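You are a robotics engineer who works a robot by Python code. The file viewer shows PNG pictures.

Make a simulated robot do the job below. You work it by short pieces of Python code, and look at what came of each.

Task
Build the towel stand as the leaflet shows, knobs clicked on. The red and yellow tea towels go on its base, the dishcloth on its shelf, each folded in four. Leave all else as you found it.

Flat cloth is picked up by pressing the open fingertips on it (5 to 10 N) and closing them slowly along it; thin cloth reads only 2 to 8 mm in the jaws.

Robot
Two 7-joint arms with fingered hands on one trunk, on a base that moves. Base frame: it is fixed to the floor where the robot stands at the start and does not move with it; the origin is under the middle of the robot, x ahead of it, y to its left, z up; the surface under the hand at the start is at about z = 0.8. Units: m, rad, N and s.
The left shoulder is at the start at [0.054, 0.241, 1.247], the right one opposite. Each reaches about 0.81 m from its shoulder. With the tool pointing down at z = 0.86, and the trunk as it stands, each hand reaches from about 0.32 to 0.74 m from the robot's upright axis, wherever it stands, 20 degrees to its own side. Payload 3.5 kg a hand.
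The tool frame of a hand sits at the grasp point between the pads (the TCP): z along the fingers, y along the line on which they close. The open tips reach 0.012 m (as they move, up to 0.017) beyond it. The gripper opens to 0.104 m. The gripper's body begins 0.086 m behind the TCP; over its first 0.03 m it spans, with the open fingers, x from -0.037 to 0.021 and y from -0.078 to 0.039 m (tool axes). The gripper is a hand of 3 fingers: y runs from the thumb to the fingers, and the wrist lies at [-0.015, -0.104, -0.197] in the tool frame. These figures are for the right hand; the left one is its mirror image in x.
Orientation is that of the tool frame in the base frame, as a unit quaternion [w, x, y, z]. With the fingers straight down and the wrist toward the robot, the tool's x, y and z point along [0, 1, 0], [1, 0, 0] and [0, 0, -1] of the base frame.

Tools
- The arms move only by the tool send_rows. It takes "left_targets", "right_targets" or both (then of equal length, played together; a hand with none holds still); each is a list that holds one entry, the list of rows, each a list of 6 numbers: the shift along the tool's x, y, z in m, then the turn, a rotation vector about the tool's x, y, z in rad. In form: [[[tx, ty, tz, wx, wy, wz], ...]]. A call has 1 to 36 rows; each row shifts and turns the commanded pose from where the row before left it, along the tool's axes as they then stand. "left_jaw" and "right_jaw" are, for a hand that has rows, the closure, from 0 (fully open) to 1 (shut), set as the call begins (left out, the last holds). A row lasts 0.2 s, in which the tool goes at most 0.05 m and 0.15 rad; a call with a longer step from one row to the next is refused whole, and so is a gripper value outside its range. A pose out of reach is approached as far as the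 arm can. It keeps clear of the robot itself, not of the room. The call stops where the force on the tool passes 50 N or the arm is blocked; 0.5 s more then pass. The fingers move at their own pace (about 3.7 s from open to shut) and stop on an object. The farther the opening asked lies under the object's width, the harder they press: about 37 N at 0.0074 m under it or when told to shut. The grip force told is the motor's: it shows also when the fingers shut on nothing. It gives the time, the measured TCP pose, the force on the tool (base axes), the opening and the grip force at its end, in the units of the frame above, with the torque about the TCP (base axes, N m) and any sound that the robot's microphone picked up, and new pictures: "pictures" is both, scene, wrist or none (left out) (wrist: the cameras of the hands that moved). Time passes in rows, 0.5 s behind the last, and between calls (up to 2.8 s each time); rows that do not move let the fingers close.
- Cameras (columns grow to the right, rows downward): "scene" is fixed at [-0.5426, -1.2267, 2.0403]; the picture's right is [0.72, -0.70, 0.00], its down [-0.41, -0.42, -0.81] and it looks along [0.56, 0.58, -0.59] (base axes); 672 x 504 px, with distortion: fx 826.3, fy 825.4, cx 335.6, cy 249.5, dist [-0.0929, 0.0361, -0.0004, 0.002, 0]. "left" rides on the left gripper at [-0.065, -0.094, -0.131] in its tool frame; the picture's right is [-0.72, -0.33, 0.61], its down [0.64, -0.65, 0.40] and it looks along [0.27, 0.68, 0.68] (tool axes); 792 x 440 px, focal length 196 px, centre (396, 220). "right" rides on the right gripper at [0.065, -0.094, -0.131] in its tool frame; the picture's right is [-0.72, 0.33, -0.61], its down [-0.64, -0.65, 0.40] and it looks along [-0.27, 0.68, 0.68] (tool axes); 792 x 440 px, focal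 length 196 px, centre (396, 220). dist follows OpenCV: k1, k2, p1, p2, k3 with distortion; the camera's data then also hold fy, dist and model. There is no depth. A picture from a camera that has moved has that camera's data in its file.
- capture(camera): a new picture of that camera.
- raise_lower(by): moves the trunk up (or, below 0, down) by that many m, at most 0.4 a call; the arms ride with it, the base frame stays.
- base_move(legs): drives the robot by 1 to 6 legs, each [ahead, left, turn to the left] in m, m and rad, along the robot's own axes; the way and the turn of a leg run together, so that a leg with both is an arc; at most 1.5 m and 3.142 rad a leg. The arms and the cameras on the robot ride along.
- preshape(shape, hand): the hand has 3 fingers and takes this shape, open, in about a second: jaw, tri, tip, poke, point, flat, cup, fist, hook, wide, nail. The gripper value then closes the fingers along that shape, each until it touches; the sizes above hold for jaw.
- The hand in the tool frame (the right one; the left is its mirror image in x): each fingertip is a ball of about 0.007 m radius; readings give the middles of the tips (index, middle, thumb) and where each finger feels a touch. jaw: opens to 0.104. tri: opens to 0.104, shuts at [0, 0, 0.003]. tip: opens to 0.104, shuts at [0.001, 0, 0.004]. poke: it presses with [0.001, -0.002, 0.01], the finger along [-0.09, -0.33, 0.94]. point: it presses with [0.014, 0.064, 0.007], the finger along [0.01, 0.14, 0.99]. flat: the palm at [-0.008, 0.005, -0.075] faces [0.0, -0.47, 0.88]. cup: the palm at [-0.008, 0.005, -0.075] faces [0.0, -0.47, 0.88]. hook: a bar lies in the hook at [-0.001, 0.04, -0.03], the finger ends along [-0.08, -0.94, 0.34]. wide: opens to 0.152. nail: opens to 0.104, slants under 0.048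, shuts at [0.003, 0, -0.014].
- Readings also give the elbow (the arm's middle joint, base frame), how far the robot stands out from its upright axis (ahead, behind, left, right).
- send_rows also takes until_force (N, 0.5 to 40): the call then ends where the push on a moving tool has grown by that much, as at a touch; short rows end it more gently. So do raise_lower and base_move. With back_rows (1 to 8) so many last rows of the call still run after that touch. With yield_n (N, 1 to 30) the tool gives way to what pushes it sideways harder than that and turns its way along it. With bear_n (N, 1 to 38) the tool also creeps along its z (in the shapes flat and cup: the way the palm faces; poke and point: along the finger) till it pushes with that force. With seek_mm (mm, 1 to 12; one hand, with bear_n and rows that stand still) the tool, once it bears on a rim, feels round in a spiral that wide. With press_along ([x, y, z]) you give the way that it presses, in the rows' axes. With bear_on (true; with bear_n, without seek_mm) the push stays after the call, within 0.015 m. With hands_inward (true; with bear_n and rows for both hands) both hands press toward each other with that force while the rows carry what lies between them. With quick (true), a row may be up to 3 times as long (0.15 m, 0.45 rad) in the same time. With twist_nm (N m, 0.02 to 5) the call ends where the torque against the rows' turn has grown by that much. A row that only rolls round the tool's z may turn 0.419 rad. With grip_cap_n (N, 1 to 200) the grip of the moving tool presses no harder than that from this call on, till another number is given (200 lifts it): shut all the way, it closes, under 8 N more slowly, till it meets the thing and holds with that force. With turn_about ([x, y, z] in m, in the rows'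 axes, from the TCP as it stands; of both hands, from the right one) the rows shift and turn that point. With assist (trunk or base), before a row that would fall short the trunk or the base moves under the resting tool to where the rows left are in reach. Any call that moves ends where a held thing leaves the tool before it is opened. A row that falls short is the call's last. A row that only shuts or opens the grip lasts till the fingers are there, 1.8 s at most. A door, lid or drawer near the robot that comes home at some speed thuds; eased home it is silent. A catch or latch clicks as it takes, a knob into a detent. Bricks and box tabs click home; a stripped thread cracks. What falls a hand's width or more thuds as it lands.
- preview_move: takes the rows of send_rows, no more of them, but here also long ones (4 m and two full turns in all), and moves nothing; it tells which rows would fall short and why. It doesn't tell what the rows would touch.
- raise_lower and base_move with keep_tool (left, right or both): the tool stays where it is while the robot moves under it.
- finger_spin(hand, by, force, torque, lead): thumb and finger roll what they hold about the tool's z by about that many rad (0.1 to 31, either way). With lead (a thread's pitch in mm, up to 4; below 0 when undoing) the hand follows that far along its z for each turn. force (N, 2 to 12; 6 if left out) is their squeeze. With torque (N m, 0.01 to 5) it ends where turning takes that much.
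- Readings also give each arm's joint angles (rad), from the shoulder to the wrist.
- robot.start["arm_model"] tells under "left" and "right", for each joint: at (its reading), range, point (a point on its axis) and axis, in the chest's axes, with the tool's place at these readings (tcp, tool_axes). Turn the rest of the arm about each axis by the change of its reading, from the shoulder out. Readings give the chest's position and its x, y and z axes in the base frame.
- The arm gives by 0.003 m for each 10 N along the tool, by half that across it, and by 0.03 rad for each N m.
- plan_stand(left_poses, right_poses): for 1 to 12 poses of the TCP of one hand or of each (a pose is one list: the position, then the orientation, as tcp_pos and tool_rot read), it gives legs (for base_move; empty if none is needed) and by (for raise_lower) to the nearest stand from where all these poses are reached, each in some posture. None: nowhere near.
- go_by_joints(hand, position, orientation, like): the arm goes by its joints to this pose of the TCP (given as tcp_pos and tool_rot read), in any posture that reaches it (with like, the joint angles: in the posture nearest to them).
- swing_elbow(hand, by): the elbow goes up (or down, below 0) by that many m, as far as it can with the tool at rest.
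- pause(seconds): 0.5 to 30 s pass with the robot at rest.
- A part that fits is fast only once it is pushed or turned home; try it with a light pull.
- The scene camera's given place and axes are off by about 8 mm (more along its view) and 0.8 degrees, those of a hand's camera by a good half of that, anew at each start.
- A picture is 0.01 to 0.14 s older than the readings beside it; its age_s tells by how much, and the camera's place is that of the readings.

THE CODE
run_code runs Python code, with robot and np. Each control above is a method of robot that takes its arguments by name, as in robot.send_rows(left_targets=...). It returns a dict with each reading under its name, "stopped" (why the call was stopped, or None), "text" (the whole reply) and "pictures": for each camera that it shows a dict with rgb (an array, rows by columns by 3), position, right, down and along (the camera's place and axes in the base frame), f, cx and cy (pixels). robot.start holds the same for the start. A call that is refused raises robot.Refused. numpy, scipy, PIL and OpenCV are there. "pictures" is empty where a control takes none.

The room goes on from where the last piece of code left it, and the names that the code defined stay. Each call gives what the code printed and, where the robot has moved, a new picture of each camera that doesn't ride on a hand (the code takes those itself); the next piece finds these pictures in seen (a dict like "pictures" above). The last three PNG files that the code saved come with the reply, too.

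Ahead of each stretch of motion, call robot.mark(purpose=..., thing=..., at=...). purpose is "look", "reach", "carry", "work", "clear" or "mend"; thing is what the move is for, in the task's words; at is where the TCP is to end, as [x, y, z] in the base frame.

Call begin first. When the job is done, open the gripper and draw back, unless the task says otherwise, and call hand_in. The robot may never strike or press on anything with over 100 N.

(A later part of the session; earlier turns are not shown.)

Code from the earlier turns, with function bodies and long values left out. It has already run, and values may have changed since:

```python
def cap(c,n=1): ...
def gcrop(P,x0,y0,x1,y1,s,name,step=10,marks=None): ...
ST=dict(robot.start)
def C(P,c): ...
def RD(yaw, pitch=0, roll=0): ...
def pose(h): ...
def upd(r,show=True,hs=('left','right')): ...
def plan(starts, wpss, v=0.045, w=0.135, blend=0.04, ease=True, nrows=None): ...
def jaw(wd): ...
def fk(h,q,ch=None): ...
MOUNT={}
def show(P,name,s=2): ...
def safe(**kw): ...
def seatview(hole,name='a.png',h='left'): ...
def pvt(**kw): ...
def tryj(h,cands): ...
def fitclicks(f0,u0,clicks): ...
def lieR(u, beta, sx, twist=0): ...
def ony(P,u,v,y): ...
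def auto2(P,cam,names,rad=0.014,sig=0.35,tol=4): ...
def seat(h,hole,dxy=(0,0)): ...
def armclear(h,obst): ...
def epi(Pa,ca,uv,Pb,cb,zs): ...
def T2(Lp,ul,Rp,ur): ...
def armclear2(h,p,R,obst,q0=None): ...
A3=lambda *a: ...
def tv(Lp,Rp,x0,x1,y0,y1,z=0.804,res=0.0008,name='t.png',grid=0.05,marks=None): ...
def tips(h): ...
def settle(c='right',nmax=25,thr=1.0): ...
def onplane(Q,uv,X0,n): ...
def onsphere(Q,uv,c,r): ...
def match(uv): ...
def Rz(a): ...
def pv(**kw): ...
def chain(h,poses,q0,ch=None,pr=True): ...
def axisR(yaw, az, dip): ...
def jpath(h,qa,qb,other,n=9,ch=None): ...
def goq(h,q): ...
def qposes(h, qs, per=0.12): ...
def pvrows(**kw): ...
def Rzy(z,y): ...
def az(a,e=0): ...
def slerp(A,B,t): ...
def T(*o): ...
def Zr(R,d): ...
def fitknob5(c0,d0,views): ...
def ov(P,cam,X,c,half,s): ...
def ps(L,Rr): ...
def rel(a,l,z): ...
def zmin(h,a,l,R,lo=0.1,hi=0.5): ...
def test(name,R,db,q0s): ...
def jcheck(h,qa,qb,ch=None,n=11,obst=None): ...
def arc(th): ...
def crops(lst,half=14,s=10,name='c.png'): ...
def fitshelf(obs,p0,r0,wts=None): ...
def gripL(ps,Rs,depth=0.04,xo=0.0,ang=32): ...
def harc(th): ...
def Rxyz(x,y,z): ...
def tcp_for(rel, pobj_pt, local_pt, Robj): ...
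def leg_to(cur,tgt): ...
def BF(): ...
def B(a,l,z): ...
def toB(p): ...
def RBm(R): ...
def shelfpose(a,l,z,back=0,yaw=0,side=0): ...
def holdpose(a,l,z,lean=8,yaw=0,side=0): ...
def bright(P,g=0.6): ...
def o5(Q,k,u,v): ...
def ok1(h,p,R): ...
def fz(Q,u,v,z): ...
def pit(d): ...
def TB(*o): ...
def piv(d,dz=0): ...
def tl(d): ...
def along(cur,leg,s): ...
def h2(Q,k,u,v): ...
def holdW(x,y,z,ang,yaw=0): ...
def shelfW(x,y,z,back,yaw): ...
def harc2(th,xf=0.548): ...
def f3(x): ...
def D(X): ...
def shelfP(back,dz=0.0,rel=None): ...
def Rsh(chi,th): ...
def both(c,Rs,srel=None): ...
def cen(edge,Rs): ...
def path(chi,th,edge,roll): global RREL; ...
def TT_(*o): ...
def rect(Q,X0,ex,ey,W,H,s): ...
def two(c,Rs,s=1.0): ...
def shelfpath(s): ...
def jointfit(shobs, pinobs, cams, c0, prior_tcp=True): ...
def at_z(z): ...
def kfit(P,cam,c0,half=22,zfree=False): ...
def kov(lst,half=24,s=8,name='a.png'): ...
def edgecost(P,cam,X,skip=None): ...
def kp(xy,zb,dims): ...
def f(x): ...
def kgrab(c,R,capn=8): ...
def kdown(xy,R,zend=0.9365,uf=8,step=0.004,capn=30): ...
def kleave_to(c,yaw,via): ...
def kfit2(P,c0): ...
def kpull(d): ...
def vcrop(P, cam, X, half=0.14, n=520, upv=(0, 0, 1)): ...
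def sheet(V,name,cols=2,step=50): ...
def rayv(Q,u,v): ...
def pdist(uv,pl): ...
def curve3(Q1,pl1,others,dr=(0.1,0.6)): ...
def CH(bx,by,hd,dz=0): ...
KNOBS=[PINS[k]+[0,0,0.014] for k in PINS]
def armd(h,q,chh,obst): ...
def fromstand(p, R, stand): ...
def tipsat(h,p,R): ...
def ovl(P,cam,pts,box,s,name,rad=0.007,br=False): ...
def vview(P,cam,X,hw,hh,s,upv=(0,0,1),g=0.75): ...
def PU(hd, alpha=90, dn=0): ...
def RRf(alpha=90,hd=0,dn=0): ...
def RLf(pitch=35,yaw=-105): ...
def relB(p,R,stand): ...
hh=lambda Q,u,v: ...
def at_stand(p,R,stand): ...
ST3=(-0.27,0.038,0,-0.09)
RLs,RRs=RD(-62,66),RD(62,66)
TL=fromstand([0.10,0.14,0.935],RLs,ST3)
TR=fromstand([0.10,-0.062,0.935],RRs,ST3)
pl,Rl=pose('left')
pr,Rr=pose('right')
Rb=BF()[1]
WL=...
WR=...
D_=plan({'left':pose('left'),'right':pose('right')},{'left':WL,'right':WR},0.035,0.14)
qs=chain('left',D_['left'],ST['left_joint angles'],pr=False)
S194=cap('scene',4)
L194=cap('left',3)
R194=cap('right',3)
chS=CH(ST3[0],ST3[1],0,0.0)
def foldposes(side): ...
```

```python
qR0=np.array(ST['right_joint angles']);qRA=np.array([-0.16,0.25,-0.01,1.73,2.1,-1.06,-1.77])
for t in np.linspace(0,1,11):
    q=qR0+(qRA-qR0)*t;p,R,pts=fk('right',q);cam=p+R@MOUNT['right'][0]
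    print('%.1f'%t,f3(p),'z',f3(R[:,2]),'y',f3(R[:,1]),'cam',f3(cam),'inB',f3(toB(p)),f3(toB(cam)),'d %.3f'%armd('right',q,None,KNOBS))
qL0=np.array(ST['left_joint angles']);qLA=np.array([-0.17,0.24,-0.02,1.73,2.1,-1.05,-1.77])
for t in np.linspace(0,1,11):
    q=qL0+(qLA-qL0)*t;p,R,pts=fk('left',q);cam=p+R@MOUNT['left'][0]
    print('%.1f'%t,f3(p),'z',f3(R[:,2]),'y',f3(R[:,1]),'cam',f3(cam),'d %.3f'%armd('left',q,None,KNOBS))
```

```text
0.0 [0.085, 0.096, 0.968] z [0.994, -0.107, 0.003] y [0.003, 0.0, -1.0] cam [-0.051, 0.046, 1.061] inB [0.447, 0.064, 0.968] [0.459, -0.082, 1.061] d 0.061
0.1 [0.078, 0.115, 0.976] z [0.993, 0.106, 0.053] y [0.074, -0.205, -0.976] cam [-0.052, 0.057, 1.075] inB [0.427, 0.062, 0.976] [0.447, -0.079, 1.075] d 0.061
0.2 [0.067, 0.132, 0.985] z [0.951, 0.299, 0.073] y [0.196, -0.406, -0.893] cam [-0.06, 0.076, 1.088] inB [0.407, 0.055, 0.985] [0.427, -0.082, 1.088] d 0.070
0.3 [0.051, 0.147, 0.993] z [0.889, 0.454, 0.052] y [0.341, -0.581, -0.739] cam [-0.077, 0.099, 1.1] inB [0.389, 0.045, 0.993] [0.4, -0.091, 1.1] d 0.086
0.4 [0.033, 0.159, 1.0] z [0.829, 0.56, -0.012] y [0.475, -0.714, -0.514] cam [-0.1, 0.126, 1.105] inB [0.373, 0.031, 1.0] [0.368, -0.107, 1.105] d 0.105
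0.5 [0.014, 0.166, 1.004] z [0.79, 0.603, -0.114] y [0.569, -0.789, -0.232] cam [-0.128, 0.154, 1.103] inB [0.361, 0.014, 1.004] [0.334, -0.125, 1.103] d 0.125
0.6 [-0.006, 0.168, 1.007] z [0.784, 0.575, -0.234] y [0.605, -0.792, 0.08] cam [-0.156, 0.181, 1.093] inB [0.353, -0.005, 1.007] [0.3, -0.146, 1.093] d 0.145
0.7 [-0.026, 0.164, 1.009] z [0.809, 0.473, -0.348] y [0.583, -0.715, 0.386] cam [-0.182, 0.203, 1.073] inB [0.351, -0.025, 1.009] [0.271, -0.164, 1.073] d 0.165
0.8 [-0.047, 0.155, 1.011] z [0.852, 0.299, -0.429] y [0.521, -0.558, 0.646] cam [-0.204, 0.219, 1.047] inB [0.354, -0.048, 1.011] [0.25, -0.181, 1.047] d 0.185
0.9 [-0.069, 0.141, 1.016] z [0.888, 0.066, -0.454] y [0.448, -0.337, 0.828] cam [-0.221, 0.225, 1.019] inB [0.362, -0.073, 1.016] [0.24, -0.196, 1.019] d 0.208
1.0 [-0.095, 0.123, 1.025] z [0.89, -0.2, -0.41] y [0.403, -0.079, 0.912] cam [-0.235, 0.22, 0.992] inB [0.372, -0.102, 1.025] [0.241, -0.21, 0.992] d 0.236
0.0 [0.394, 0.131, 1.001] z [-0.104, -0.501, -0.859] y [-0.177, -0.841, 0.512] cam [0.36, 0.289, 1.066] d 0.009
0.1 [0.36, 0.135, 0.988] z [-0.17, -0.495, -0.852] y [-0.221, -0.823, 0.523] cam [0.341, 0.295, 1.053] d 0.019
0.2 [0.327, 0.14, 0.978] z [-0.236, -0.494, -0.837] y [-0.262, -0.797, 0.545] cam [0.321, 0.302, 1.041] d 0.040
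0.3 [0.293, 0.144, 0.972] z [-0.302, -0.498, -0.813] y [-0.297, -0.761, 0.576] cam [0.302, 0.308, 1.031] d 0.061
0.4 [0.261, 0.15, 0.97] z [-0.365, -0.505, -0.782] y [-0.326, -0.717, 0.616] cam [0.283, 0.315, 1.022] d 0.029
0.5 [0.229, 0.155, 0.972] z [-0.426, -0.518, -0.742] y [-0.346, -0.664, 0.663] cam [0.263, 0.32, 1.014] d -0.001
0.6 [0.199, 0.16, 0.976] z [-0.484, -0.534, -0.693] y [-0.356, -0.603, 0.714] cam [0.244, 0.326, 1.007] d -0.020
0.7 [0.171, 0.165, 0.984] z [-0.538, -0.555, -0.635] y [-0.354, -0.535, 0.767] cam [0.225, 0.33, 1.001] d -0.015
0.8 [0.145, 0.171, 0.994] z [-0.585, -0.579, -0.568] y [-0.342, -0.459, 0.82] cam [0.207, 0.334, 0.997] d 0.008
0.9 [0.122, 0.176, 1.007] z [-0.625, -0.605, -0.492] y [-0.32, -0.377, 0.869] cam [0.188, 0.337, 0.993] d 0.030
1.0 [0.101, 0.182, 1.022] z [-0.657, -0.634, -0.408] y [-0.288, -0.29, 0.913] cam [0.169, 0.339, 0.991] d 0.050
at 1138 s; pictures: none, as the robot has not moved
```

```python
WR2=[fk('right',qR0+(qRA-qR0)*t)[:2] for t in np.linspace(0,1,9)[1:]]
WR2[-1]=TR
pl0=pose('left');seq=[pl0]+WL
WL2=[]
for a,b in zip(seq[:-1],seq[1:]):
    WL2.append(((a[0]+b[0])/2,slerp(a[1],b[1],0.5)));WL2.append(b)
print(pv(left=WL2,right=WR2))
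cur=ST['robot x, y, heading'];leg=leg_to(cur,[-0.27,0.038,0]);print(leg)
def along(cur,leg,t):
    a,l,th=np.array(leg)*t
    V=np.array([[np.sin(th),-(1-np.cos(th))],[1-np.cos(th),np.sin(th)]])/th if abs(th)>1e-6 else np.eye(2)
    d=V@[a,l];c,s=np.cos(cur[2]),np.sin(cur[2]);return cur[0]+c*d[0]-s*d[1],cur[1]+s*d[0]+c*d[1],cur[2]+th
for t in np.linspace(0,1,9):
    b=along(cur,leg,t);ch=CH(b[0],b[1],np.degrees(b[2]),0.09)
    print(f3(b),f3(fk('left',qLA,ch)[0]),f3(fk('right',qRA,ch)[0]),'%.3f %.3f'%(armd('left',qLA,ch,KNOBS),armd('right',qRA,ch,KNOBS)))
qs=chain('left',WL2,qL0,pr=False);print([round(armd('left',q,None,KNOBS),3) for q in qs])
```

```text
OK
[0.15758524111938196, -0.5146728996431599, 1.294]
[-0.098, 0.509, -1.294] [0.101, 0.182, 1.022] [-0.094, 0.123, 1.025] 0.050 0.236
[-0.151, 0.468, -1.132] [0.098, 0.177, 1.022] [-0.085, 0.088, 1.025] 0.054 0.233
[-0.197, 0.419, -0.97] [0.096, 0.172, 1.022] [-0.071, 0.055, 1.025] 0.058 0.229
[-0.235, 0.363, -0.809] [0.094, 0.167, 1.022] [-0.052, 0.024, 1.025] 0.060 0.224
[-0.263, 0.302, -0.647] [0.093, 0.161, 1.022] [-0.027, -0.003, 1.025] 0.061 0.219
[-0.281, 0.238, -0.485] [0.094, 0.156, 1.022] [0.001, -0.026, 1.025] 0.062 0.188
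[-0.288, 0.171, -0.324] [0.095, 0.15, 1.022] [0.033, -0.044, 1.025] 0.061 0.154
[-0.284, 0.104, -0.162] [0.097, 0.145, 1.022] [0.067, -0.057, 1.025] 0.059 0.120
[-0.27, 0.038, 0.0] [0.099, 0.14, 1.022] [0.102, -0.064, 1.025] 0.058 0.083
[np.float64(0.034), np.float64(0.063), np.float64(0.109), np.float64(0.091), np.float64(0.067), np.float64(0.066), np.float64(0.059), np.float64(0.051)]
at 1138 s; pictures: scene
```

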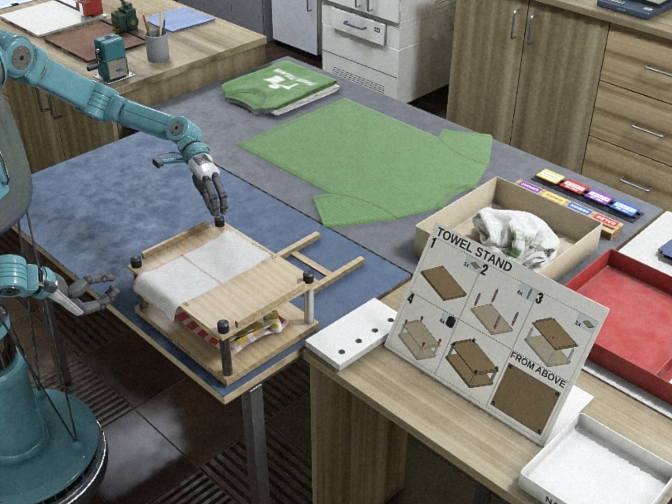

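```python
robot.mark(purpose='reach',thing='dishcloth',at=[0.10,0.14,0.935])
r=safe(left=WL2,right=WR2,left_jaw=jaw(0.06),right_jaw=jaw(0.06))
print(ST['left_joint angles'],ST['right_joint angles'],ST['chest position'],ST['stands out'])
```

```text
t 1143.5 stopped: None
  left [0.1019 0.1814 1.0256] yaw -135.6 z [-0.66 -0.63 -0.41] F [2.6, 3.4, -4.5] w 0.0587 g 0.1
  right [-0.0927  0.1263  1.0249] yaw -12.4 z [ 0.89 -0.19 -0.41] F [2.5, -0.5, 1.2] w 0.0581 g 0.1
  | left joints allow a turn about the tool's z of: [5.061, -1.92] | right joints allow a turn about the tool's z of: [0.873, -5.061]
[-0.166, 0.262, -0.035, 1.735, 2.119, -1.037, -1.772] [-0.166, 0.223, 0.007, 1.735, 2.07, -1.079, -1.745] [-0.0917, 0.4959, 1.3465] [0.4, 0.24, 0.37, 0.36]
at 1144 s; pictures: scene
```

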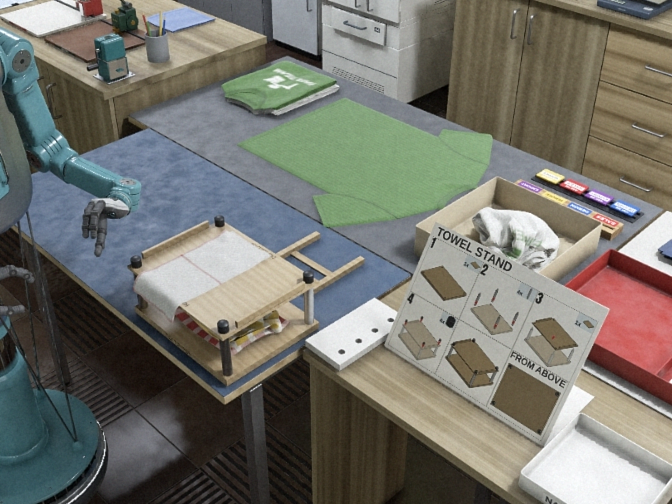

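```python
robot.mark(purpose='reach',thing='dishcloth',at=[0.10,0.14,1.025])
cur=ST['robot x, y, heading'];leg=leg_to(cur,[-0.27,0.038,0])
r=upd(robot.base_move(legs=[leg]));print(ST['robot x, y, heading'])
S195=cap('scene',3);L195=cap('left',3);R195=cap('right',3)
show(L195,'l.png',2);show(R195,'r.png',2)
```

```text
t 1147.4 stopped: None
  left [0.1    0.1365 1.0256] yaw -61.9 z [ 0.42 -0.81 -0.41] F [-2.5, 2.3, -4.2] w 0.0587 g 0.1
  right [ 0.0989 -0.0664  1.0253] yaw 61.2 z [ 0.43  0.8  -0.41] F [0.8, 2.1, 1.2] w 0.0581 g 0.1
  | cut short: leg 1
[-0.2734, 0.0385, -0.008]
at 1147 s; pictures: scene, l.png, r.png
```

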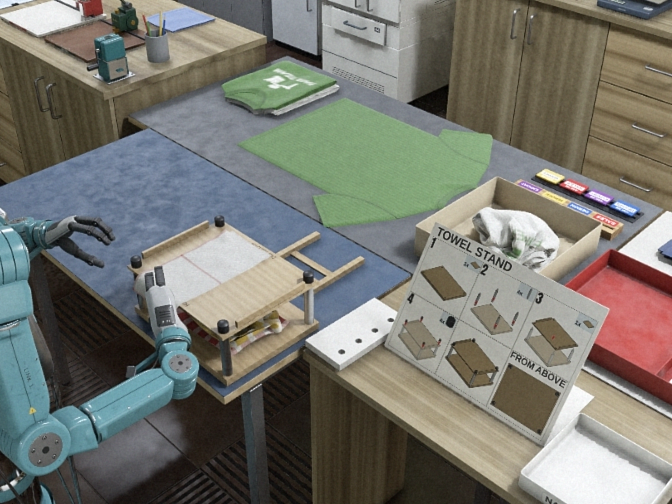

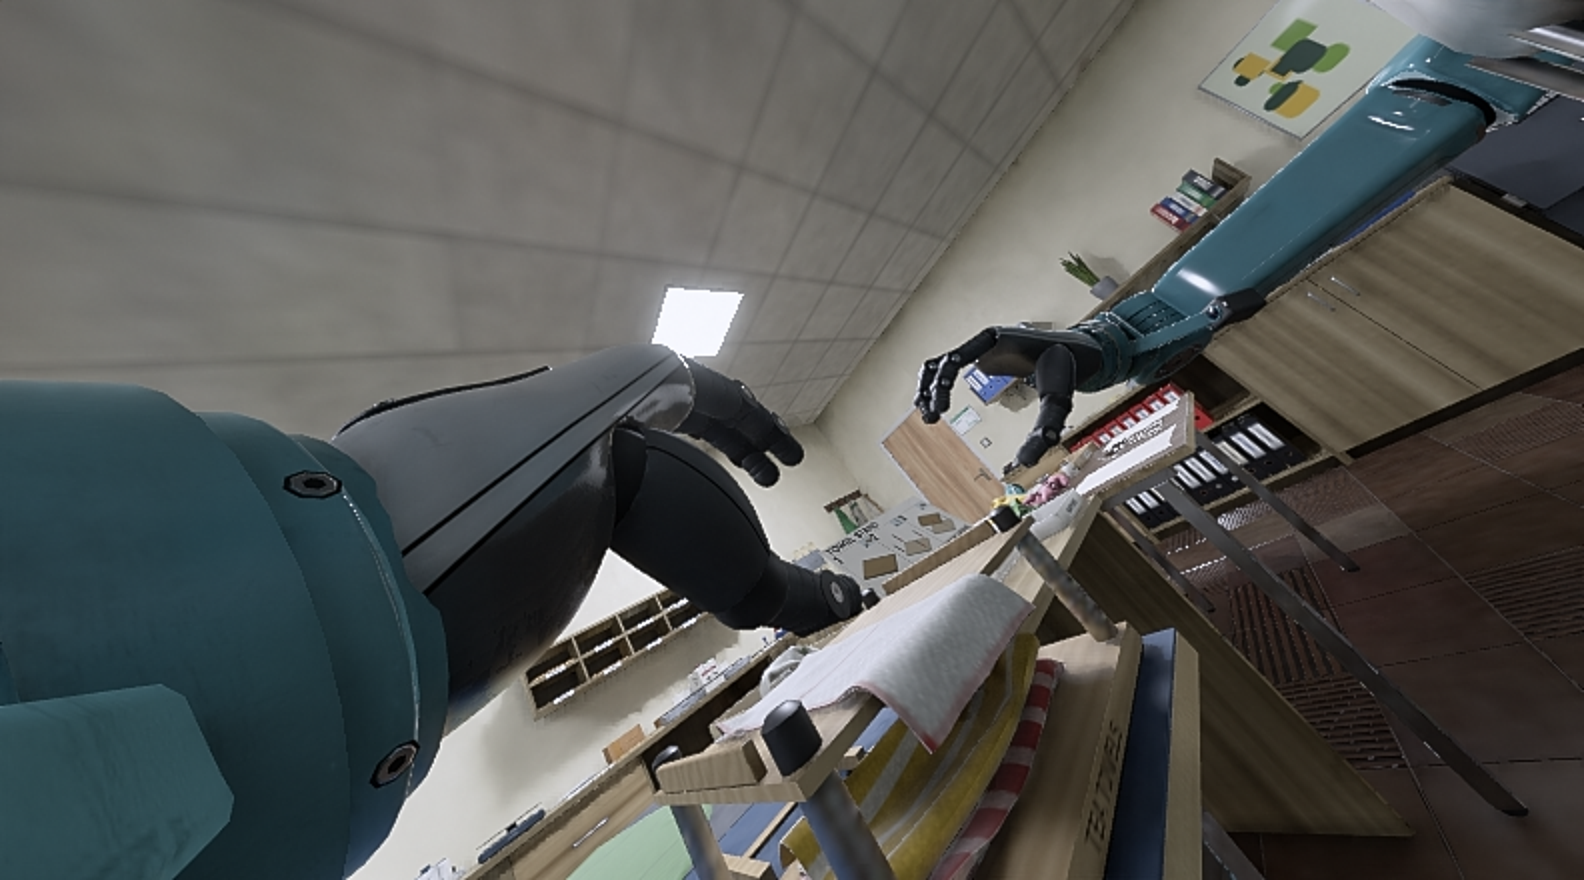

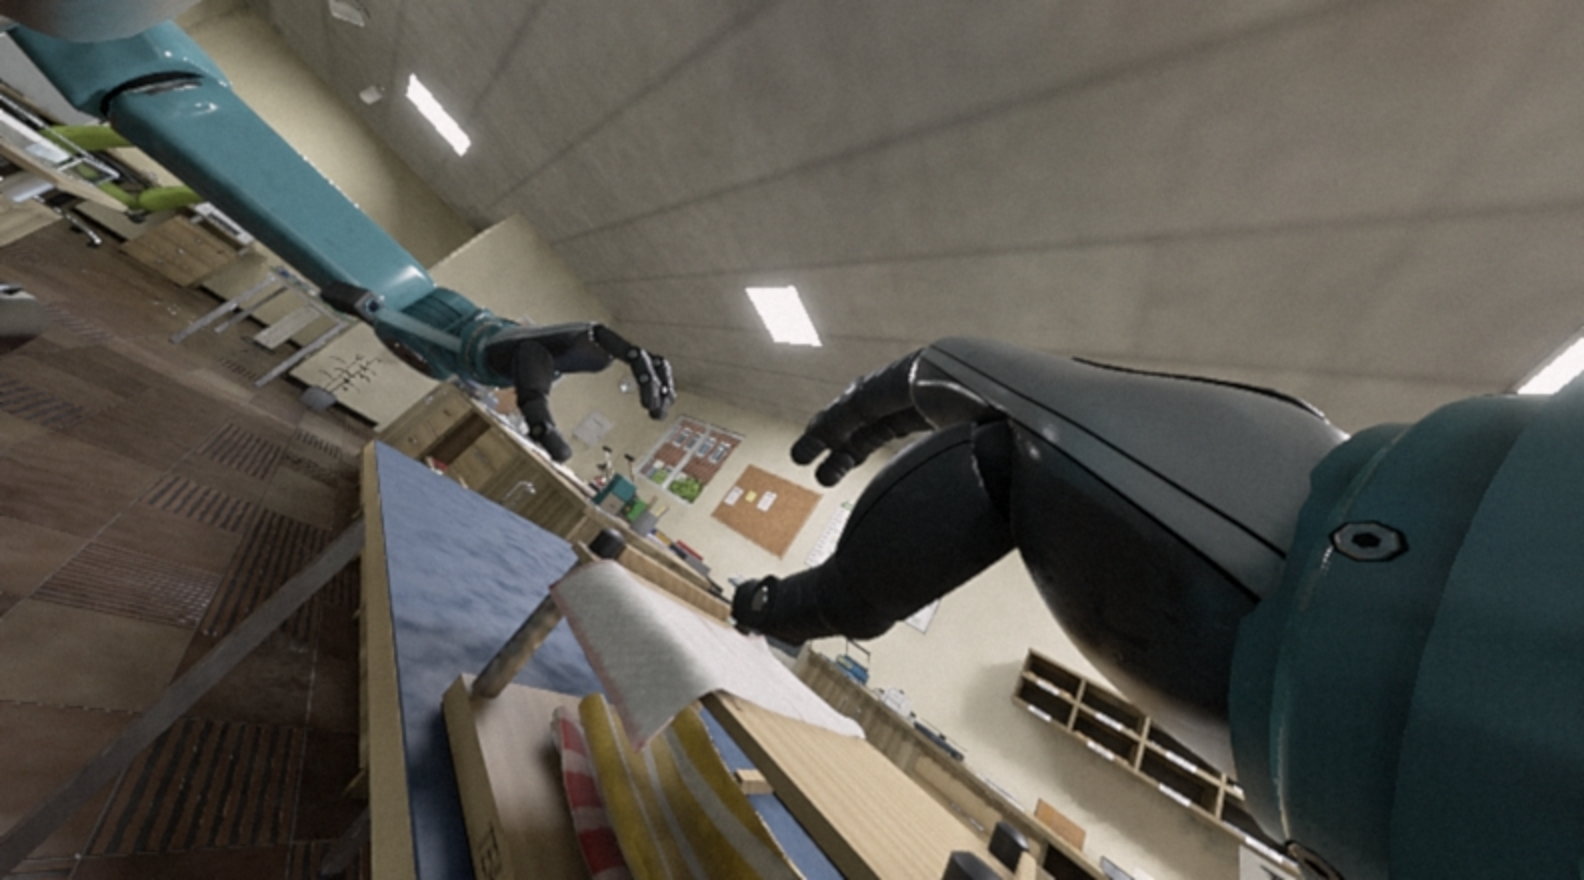

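```python
print(r['text'])
gcrop(L195,410,270,540,400,8,'l.png');gcrop(R195,260,265,390,395,8,'r.png')
```

```text
time: 1147.4
left_tcp_pos: [0.1, 0.1365, 1.0256]
left_tool_rot: [0.529, 0.815, 0.201, 0.128]
left_wrist_force: [-2.5, 2.3, -4.2]
left_ft_torque: [-0.45, -0.22, 0.26]
left_width: 0.0587
left_grip_force: 0.1
left_shape: jaw
left_fingertips: [[-0.0068, 0.0365, 0.0033], [0.0109, 0.0375, 0.0041], [0.0002, -0.0375, 0.0033]]
left_joint angles: [-0.166, 0.262, -0.033, 1.737, 2.119, -1.037, -1.772]
left_elbow: [-0.266, 0.357, 1.055]
right_tcp_pos: [0.0989, -0.0664, 1.0253]
right_tool_rot: [0.132, 0.207, 0.814, 0.526]
right_wrist_force: [0.8, 2.1, 1.2]
right_ft_torque: [-0.05, 0.16, 0.04]
right_width: 0.0581
right_grip_force: 0.1
right_shape: jaw
right_fingertips: [[0.0061, 0.0365, 0.0035], [-0.0109, 0.0365, 0.0039], [0.0002, -0.0385, 0.0027]]
right_joint angles: [-0.164, 0.225, 0.007, 1.735, 2.07, -1.079, -1.744]
right_elbow: [-0.2711, -0.269, 1.052]
trunk travel left (down, up): [-0.441, 0.313]
robot x, y, heading: [-0.2734, 0.0385, -0.008]
stands out: [0.4, 0.24, 0.37, 0.36]
chest position: [-0.256, 0.0384, 1.3465]
chest axes: [[0.9991, -0.0072, -0.0427], [0.0072, 1.0, 0.0003], [0.0427, -0.0006, 0.9991]]
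cut short: leg 1
at 1147 s; pictures: l.png, r.png
```

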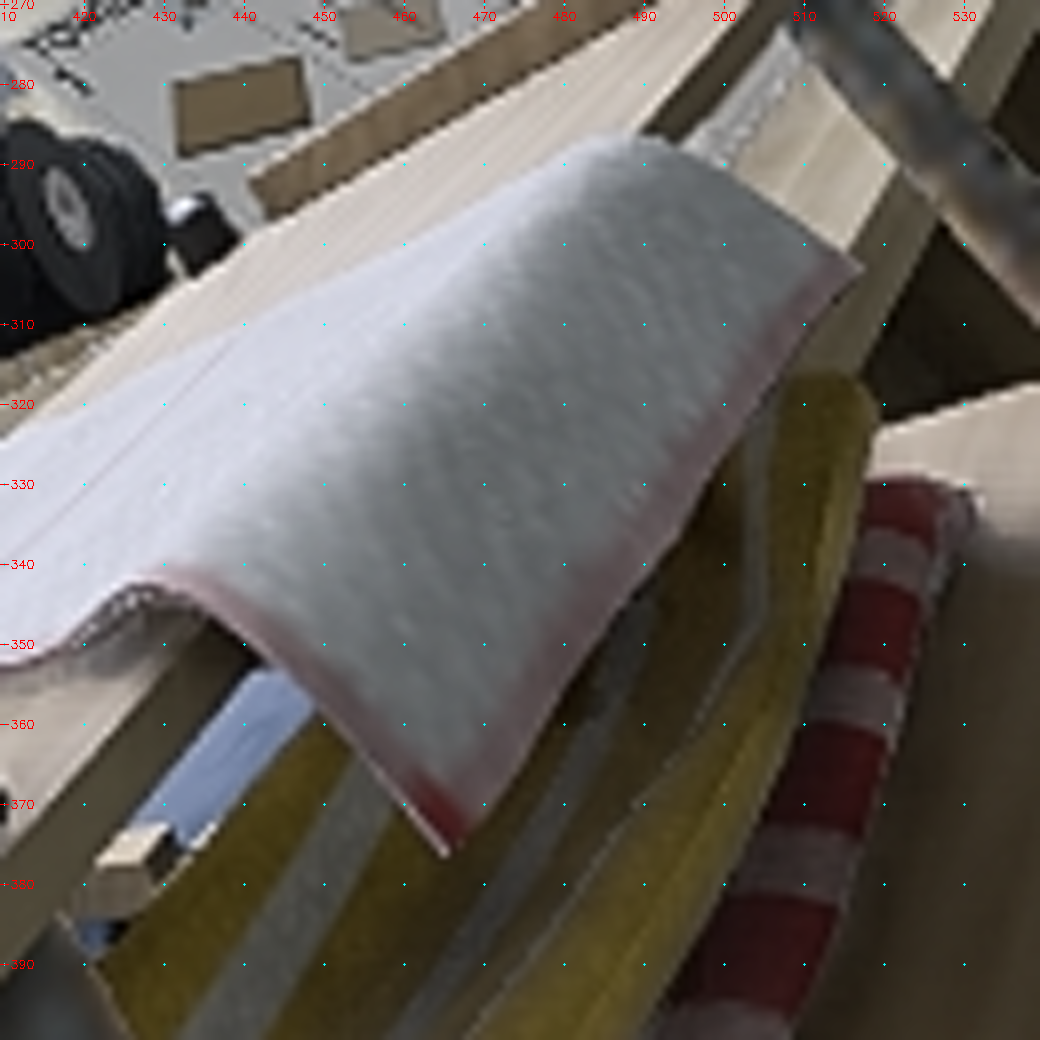

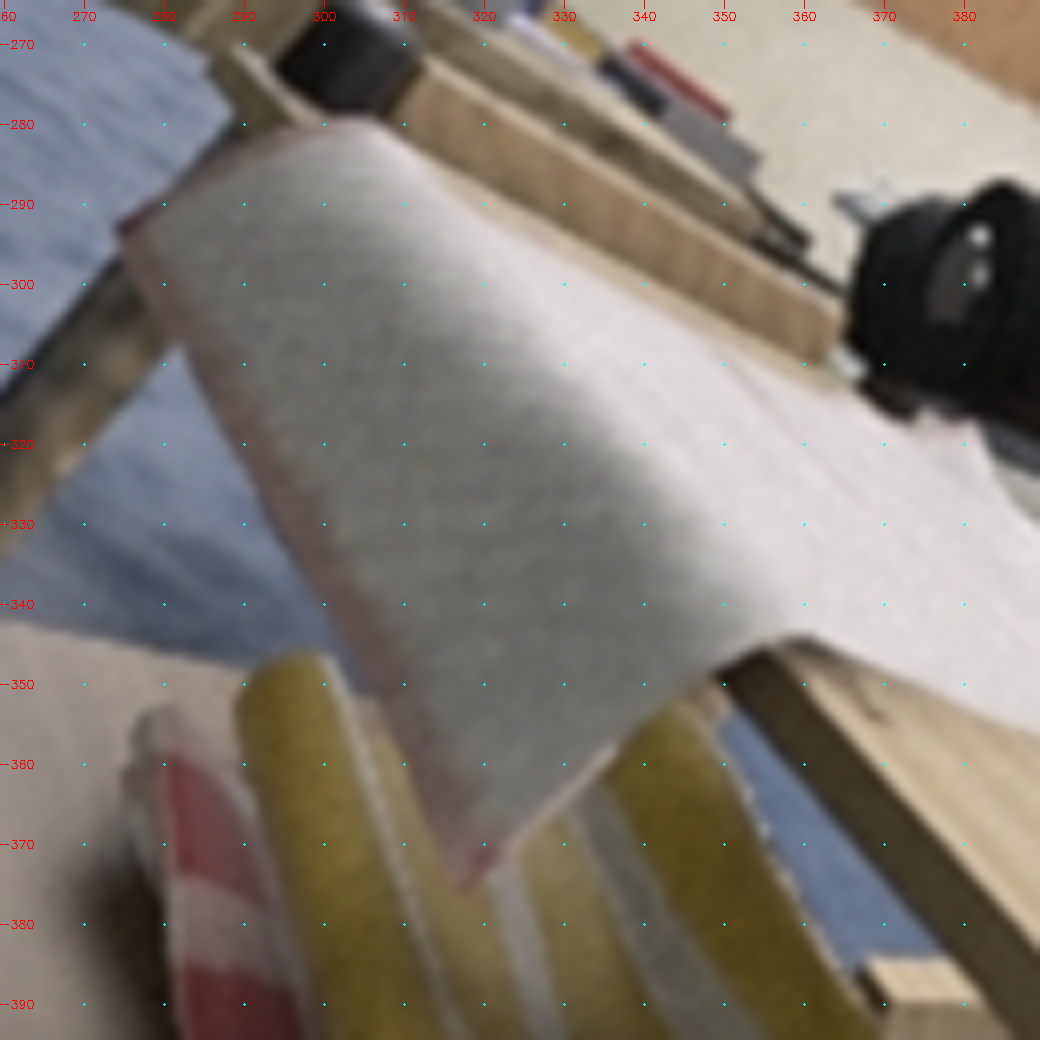

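```python
QL=C(L195,'left');QR=C(R195,'right')
print('left corner',T((QL,465.5,376),(QR,274,293.5)))
print('right corner',T((QL,517,303),(QR,318,375.5)))
pts=[k+[0,0,0.012] for k in KNOBS]+[[0.166,0.172,0.938],[0.166,-0.172,0.938],[0.166,0.111,0.938],[0.166,-0.034,0.938],[0.422,0.111,0.94],[0.422,-0.034,0.94]]
ovl(L195,'left',pts,(310,230,620,440),5,'l.png',rad=0.002);ovl(R195,'right',pts,(200,240,540,440),5,'r.png',rad=0.002)
```

```text
left corner (array([0.142, 0.114, 0.913]), [[0.2, 0.2], [0.1, -0.1]])
right corner (array([ 0.144, -0.032,  0.906]), [[0.1, 0.1], [0.1, -0.1]])
at 1147 s; pictures: l.png, r.png
```

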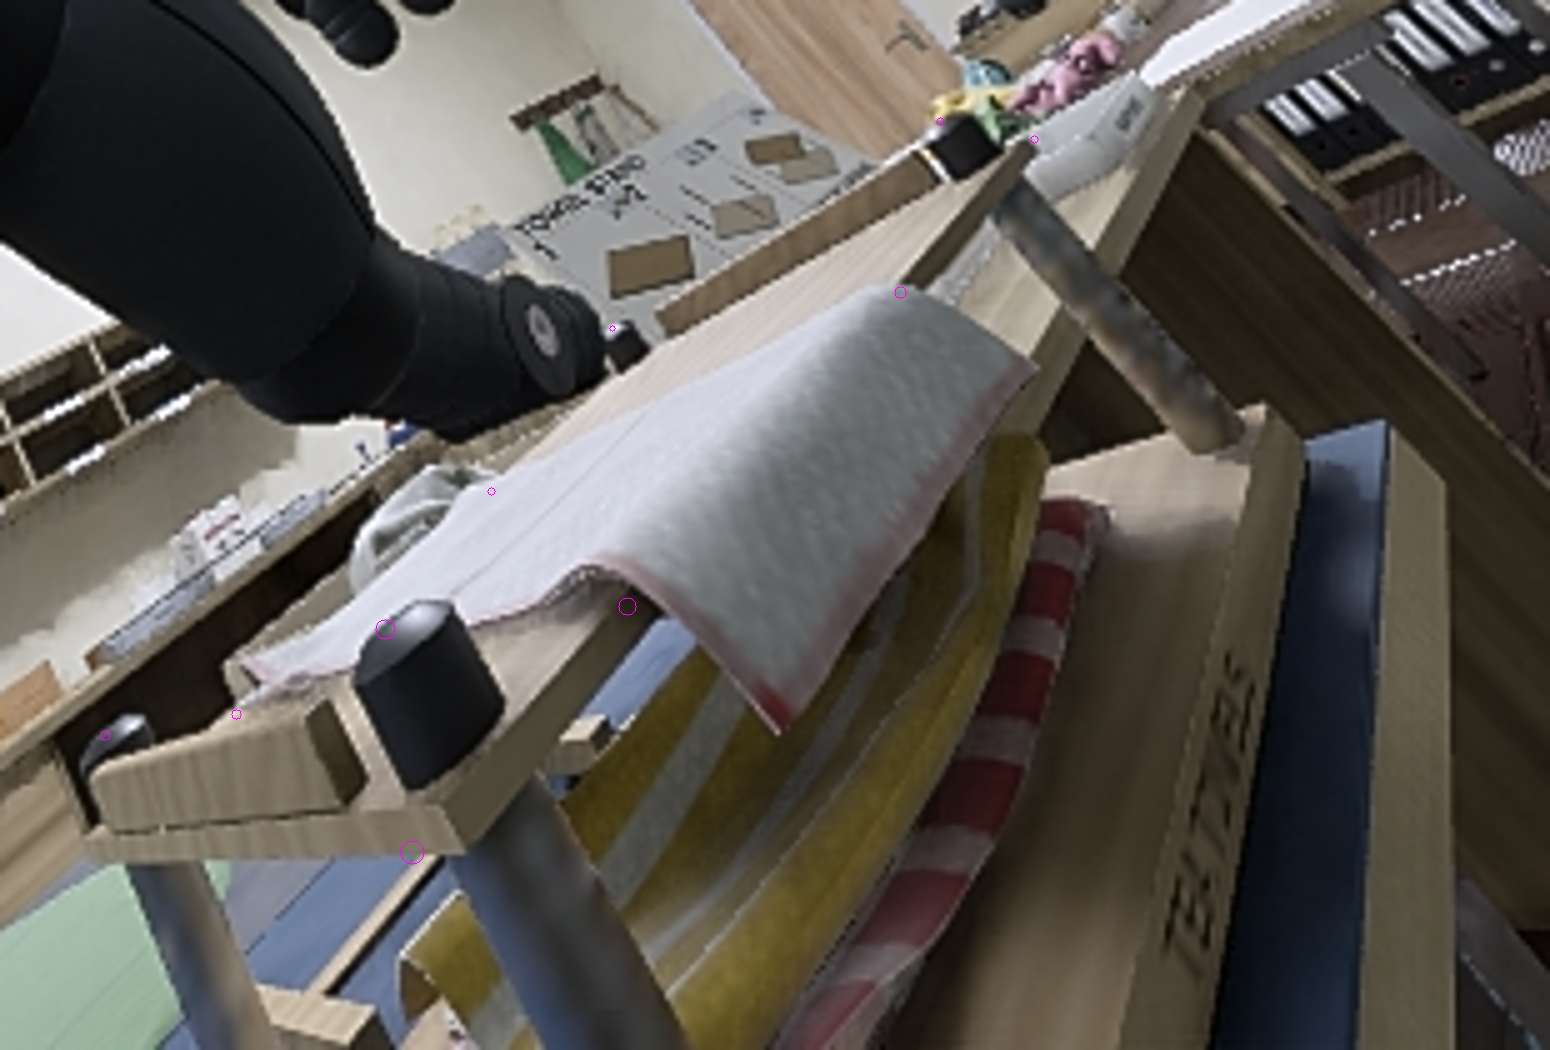

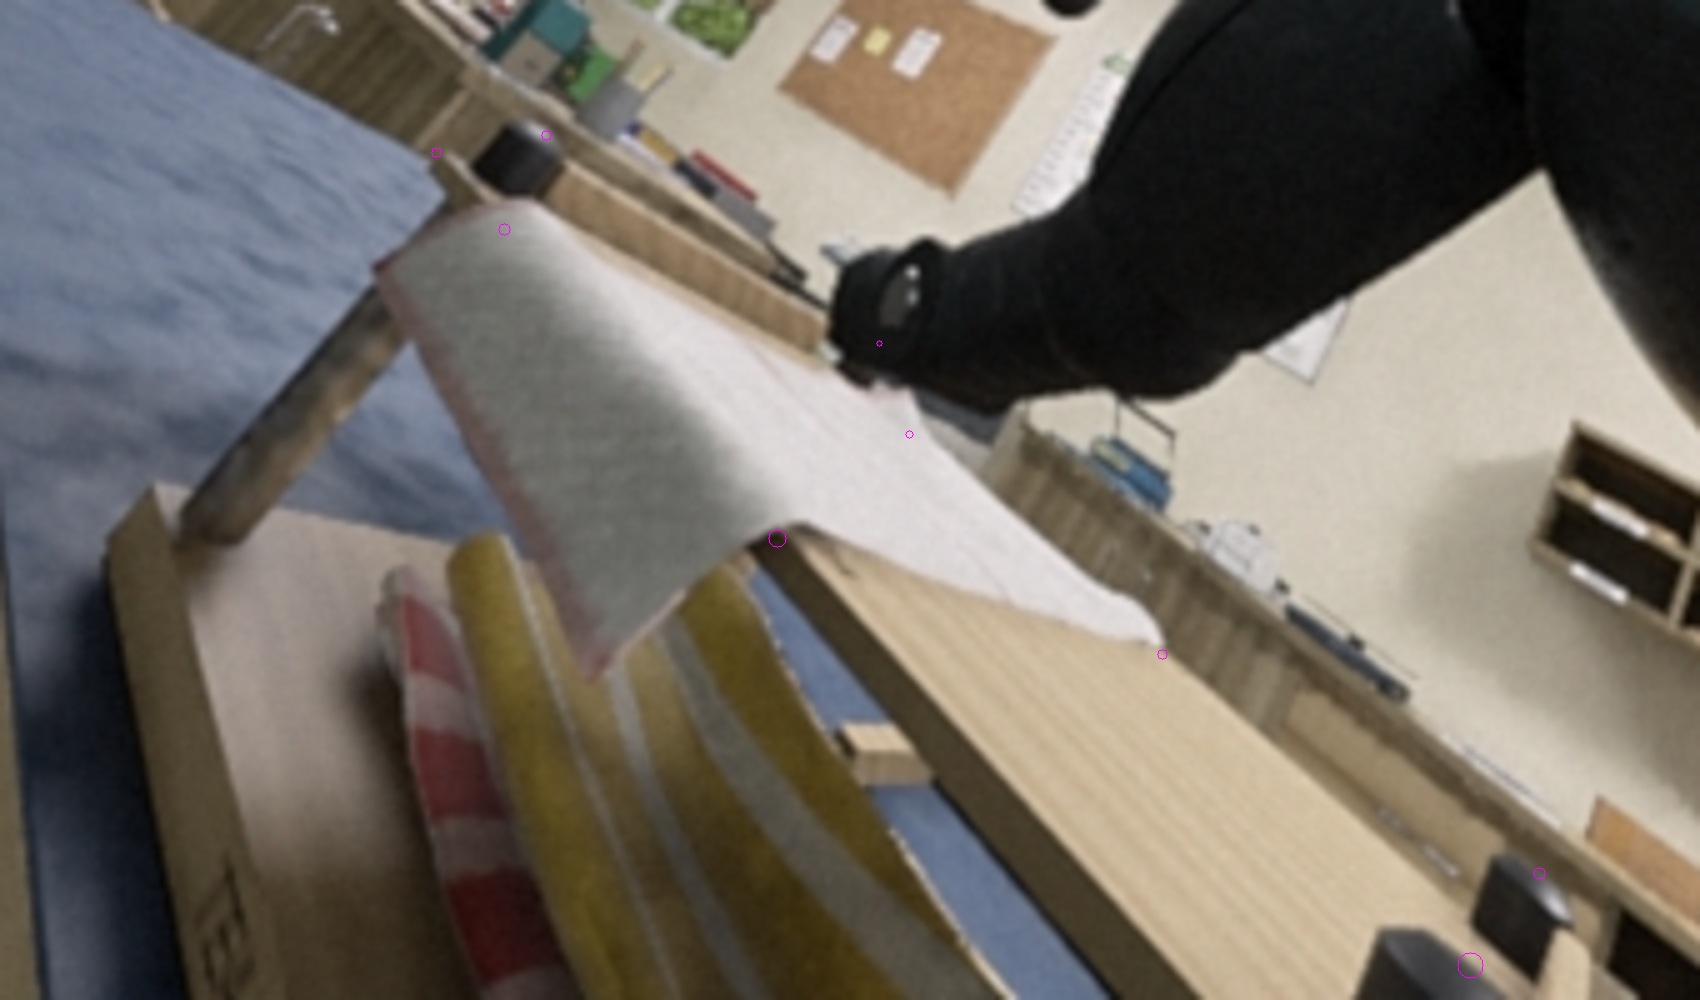

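```python
robot.mark(purpose='reach',thing='dishcloth',at=[0.10,0.137,0.935])
r=upd(robot.raise_lower(by=-0.09));print(ST['chest position'],ST['left_joint angles'],ST['right_joint angles'])
L196=cap('left',3);R196=cap('right',3)
show(L196,'l.png',2);show(R196,'r.png',2)
```

```text
t 1149.1 stopped: None
  left [0.0998 0.1367 0.9361] yaw -62.1 z [ 0.42 -0.81 -0.41] F [-2.8, 3.1, -3.8] w 0.0587 g 0.0
  right [ 0.0985 -0.0666  0.9358] yaw 61.4 z [ 0.43  0.8  -0.41] F [1.4, 1.5, 1.0] w 0.0581 g 0.0
[-0.239, 0.0384, 1.2561] [-0.166, 0.075, 0.143, 1.791, 1.929, -1.218, -1.677] [-0.162, 0.073, 0.152, 1.791, 1.922, -1.229, -1.672]
at 1149 s; pictures: scene, l.png, r.png
```

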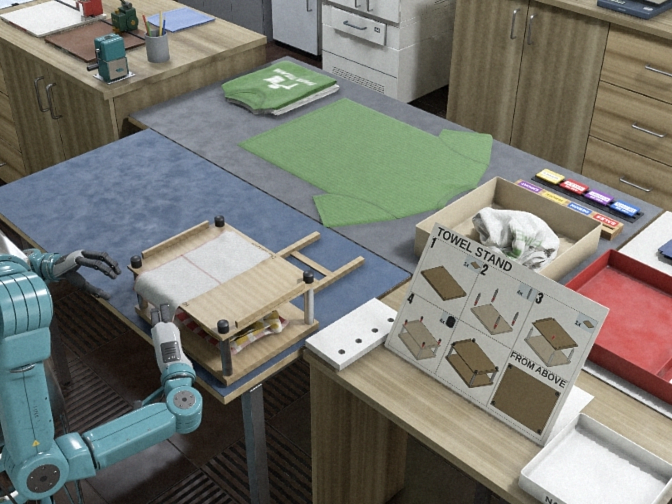

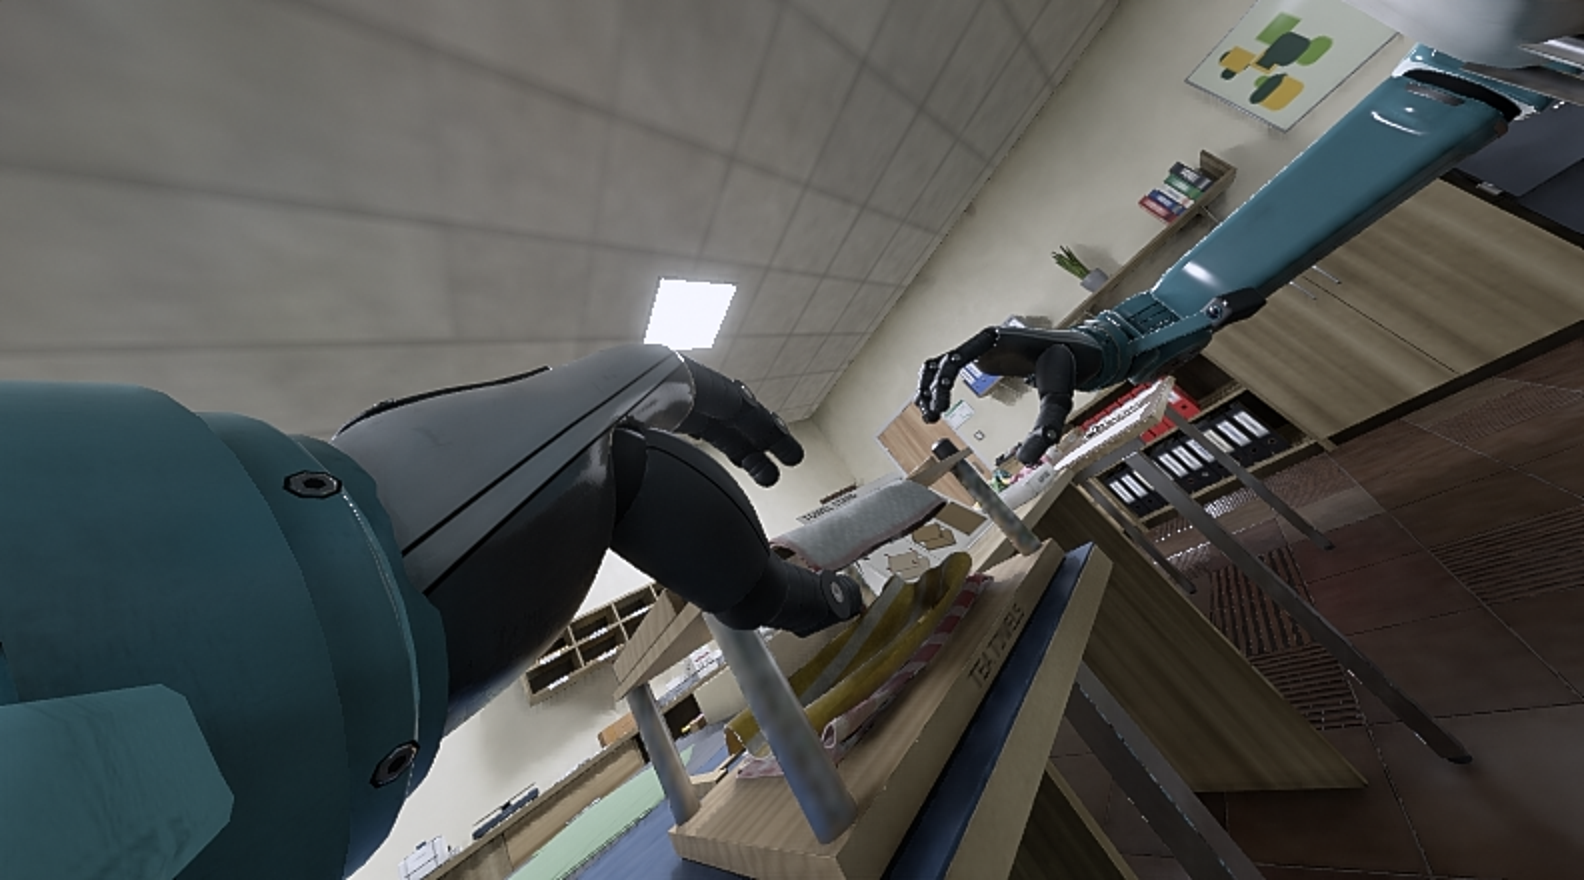

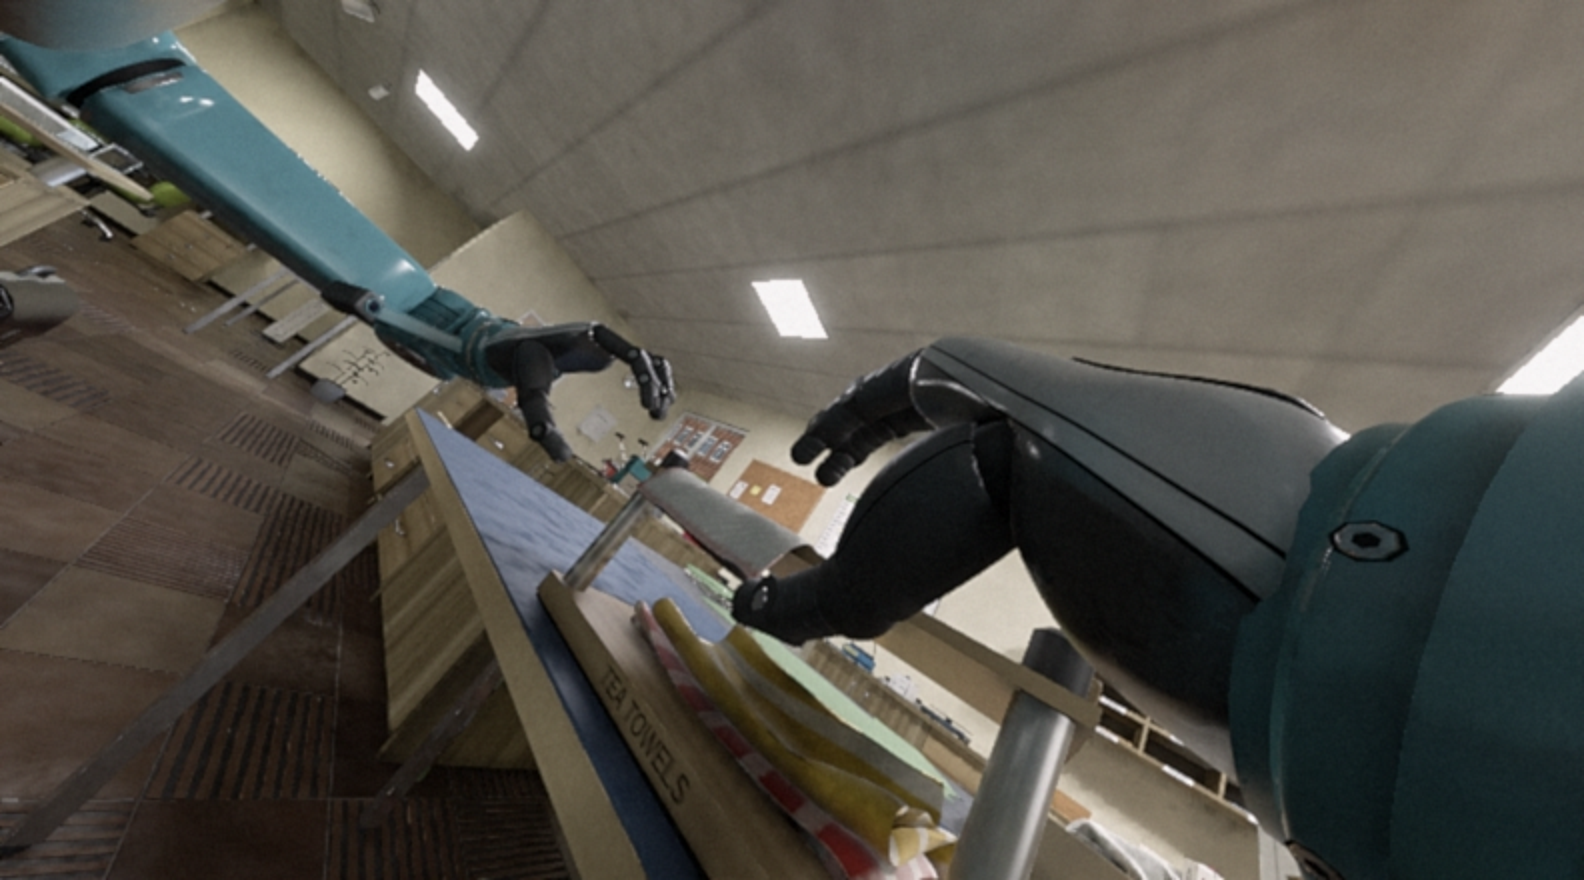

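```python
def bright(P,g=0.6):
    Q=dict(P);Q['rgb']=(255*(P['rgb']/255.)**g).astype(np.uint8);return Q
gcrop(bright(L196),375,220,490,305,11,'l.png');gcrop(bright(R196),305,220,420,305,11,'r.png')
```

```text
at 1149 s; pictures: l.png, r.png
```

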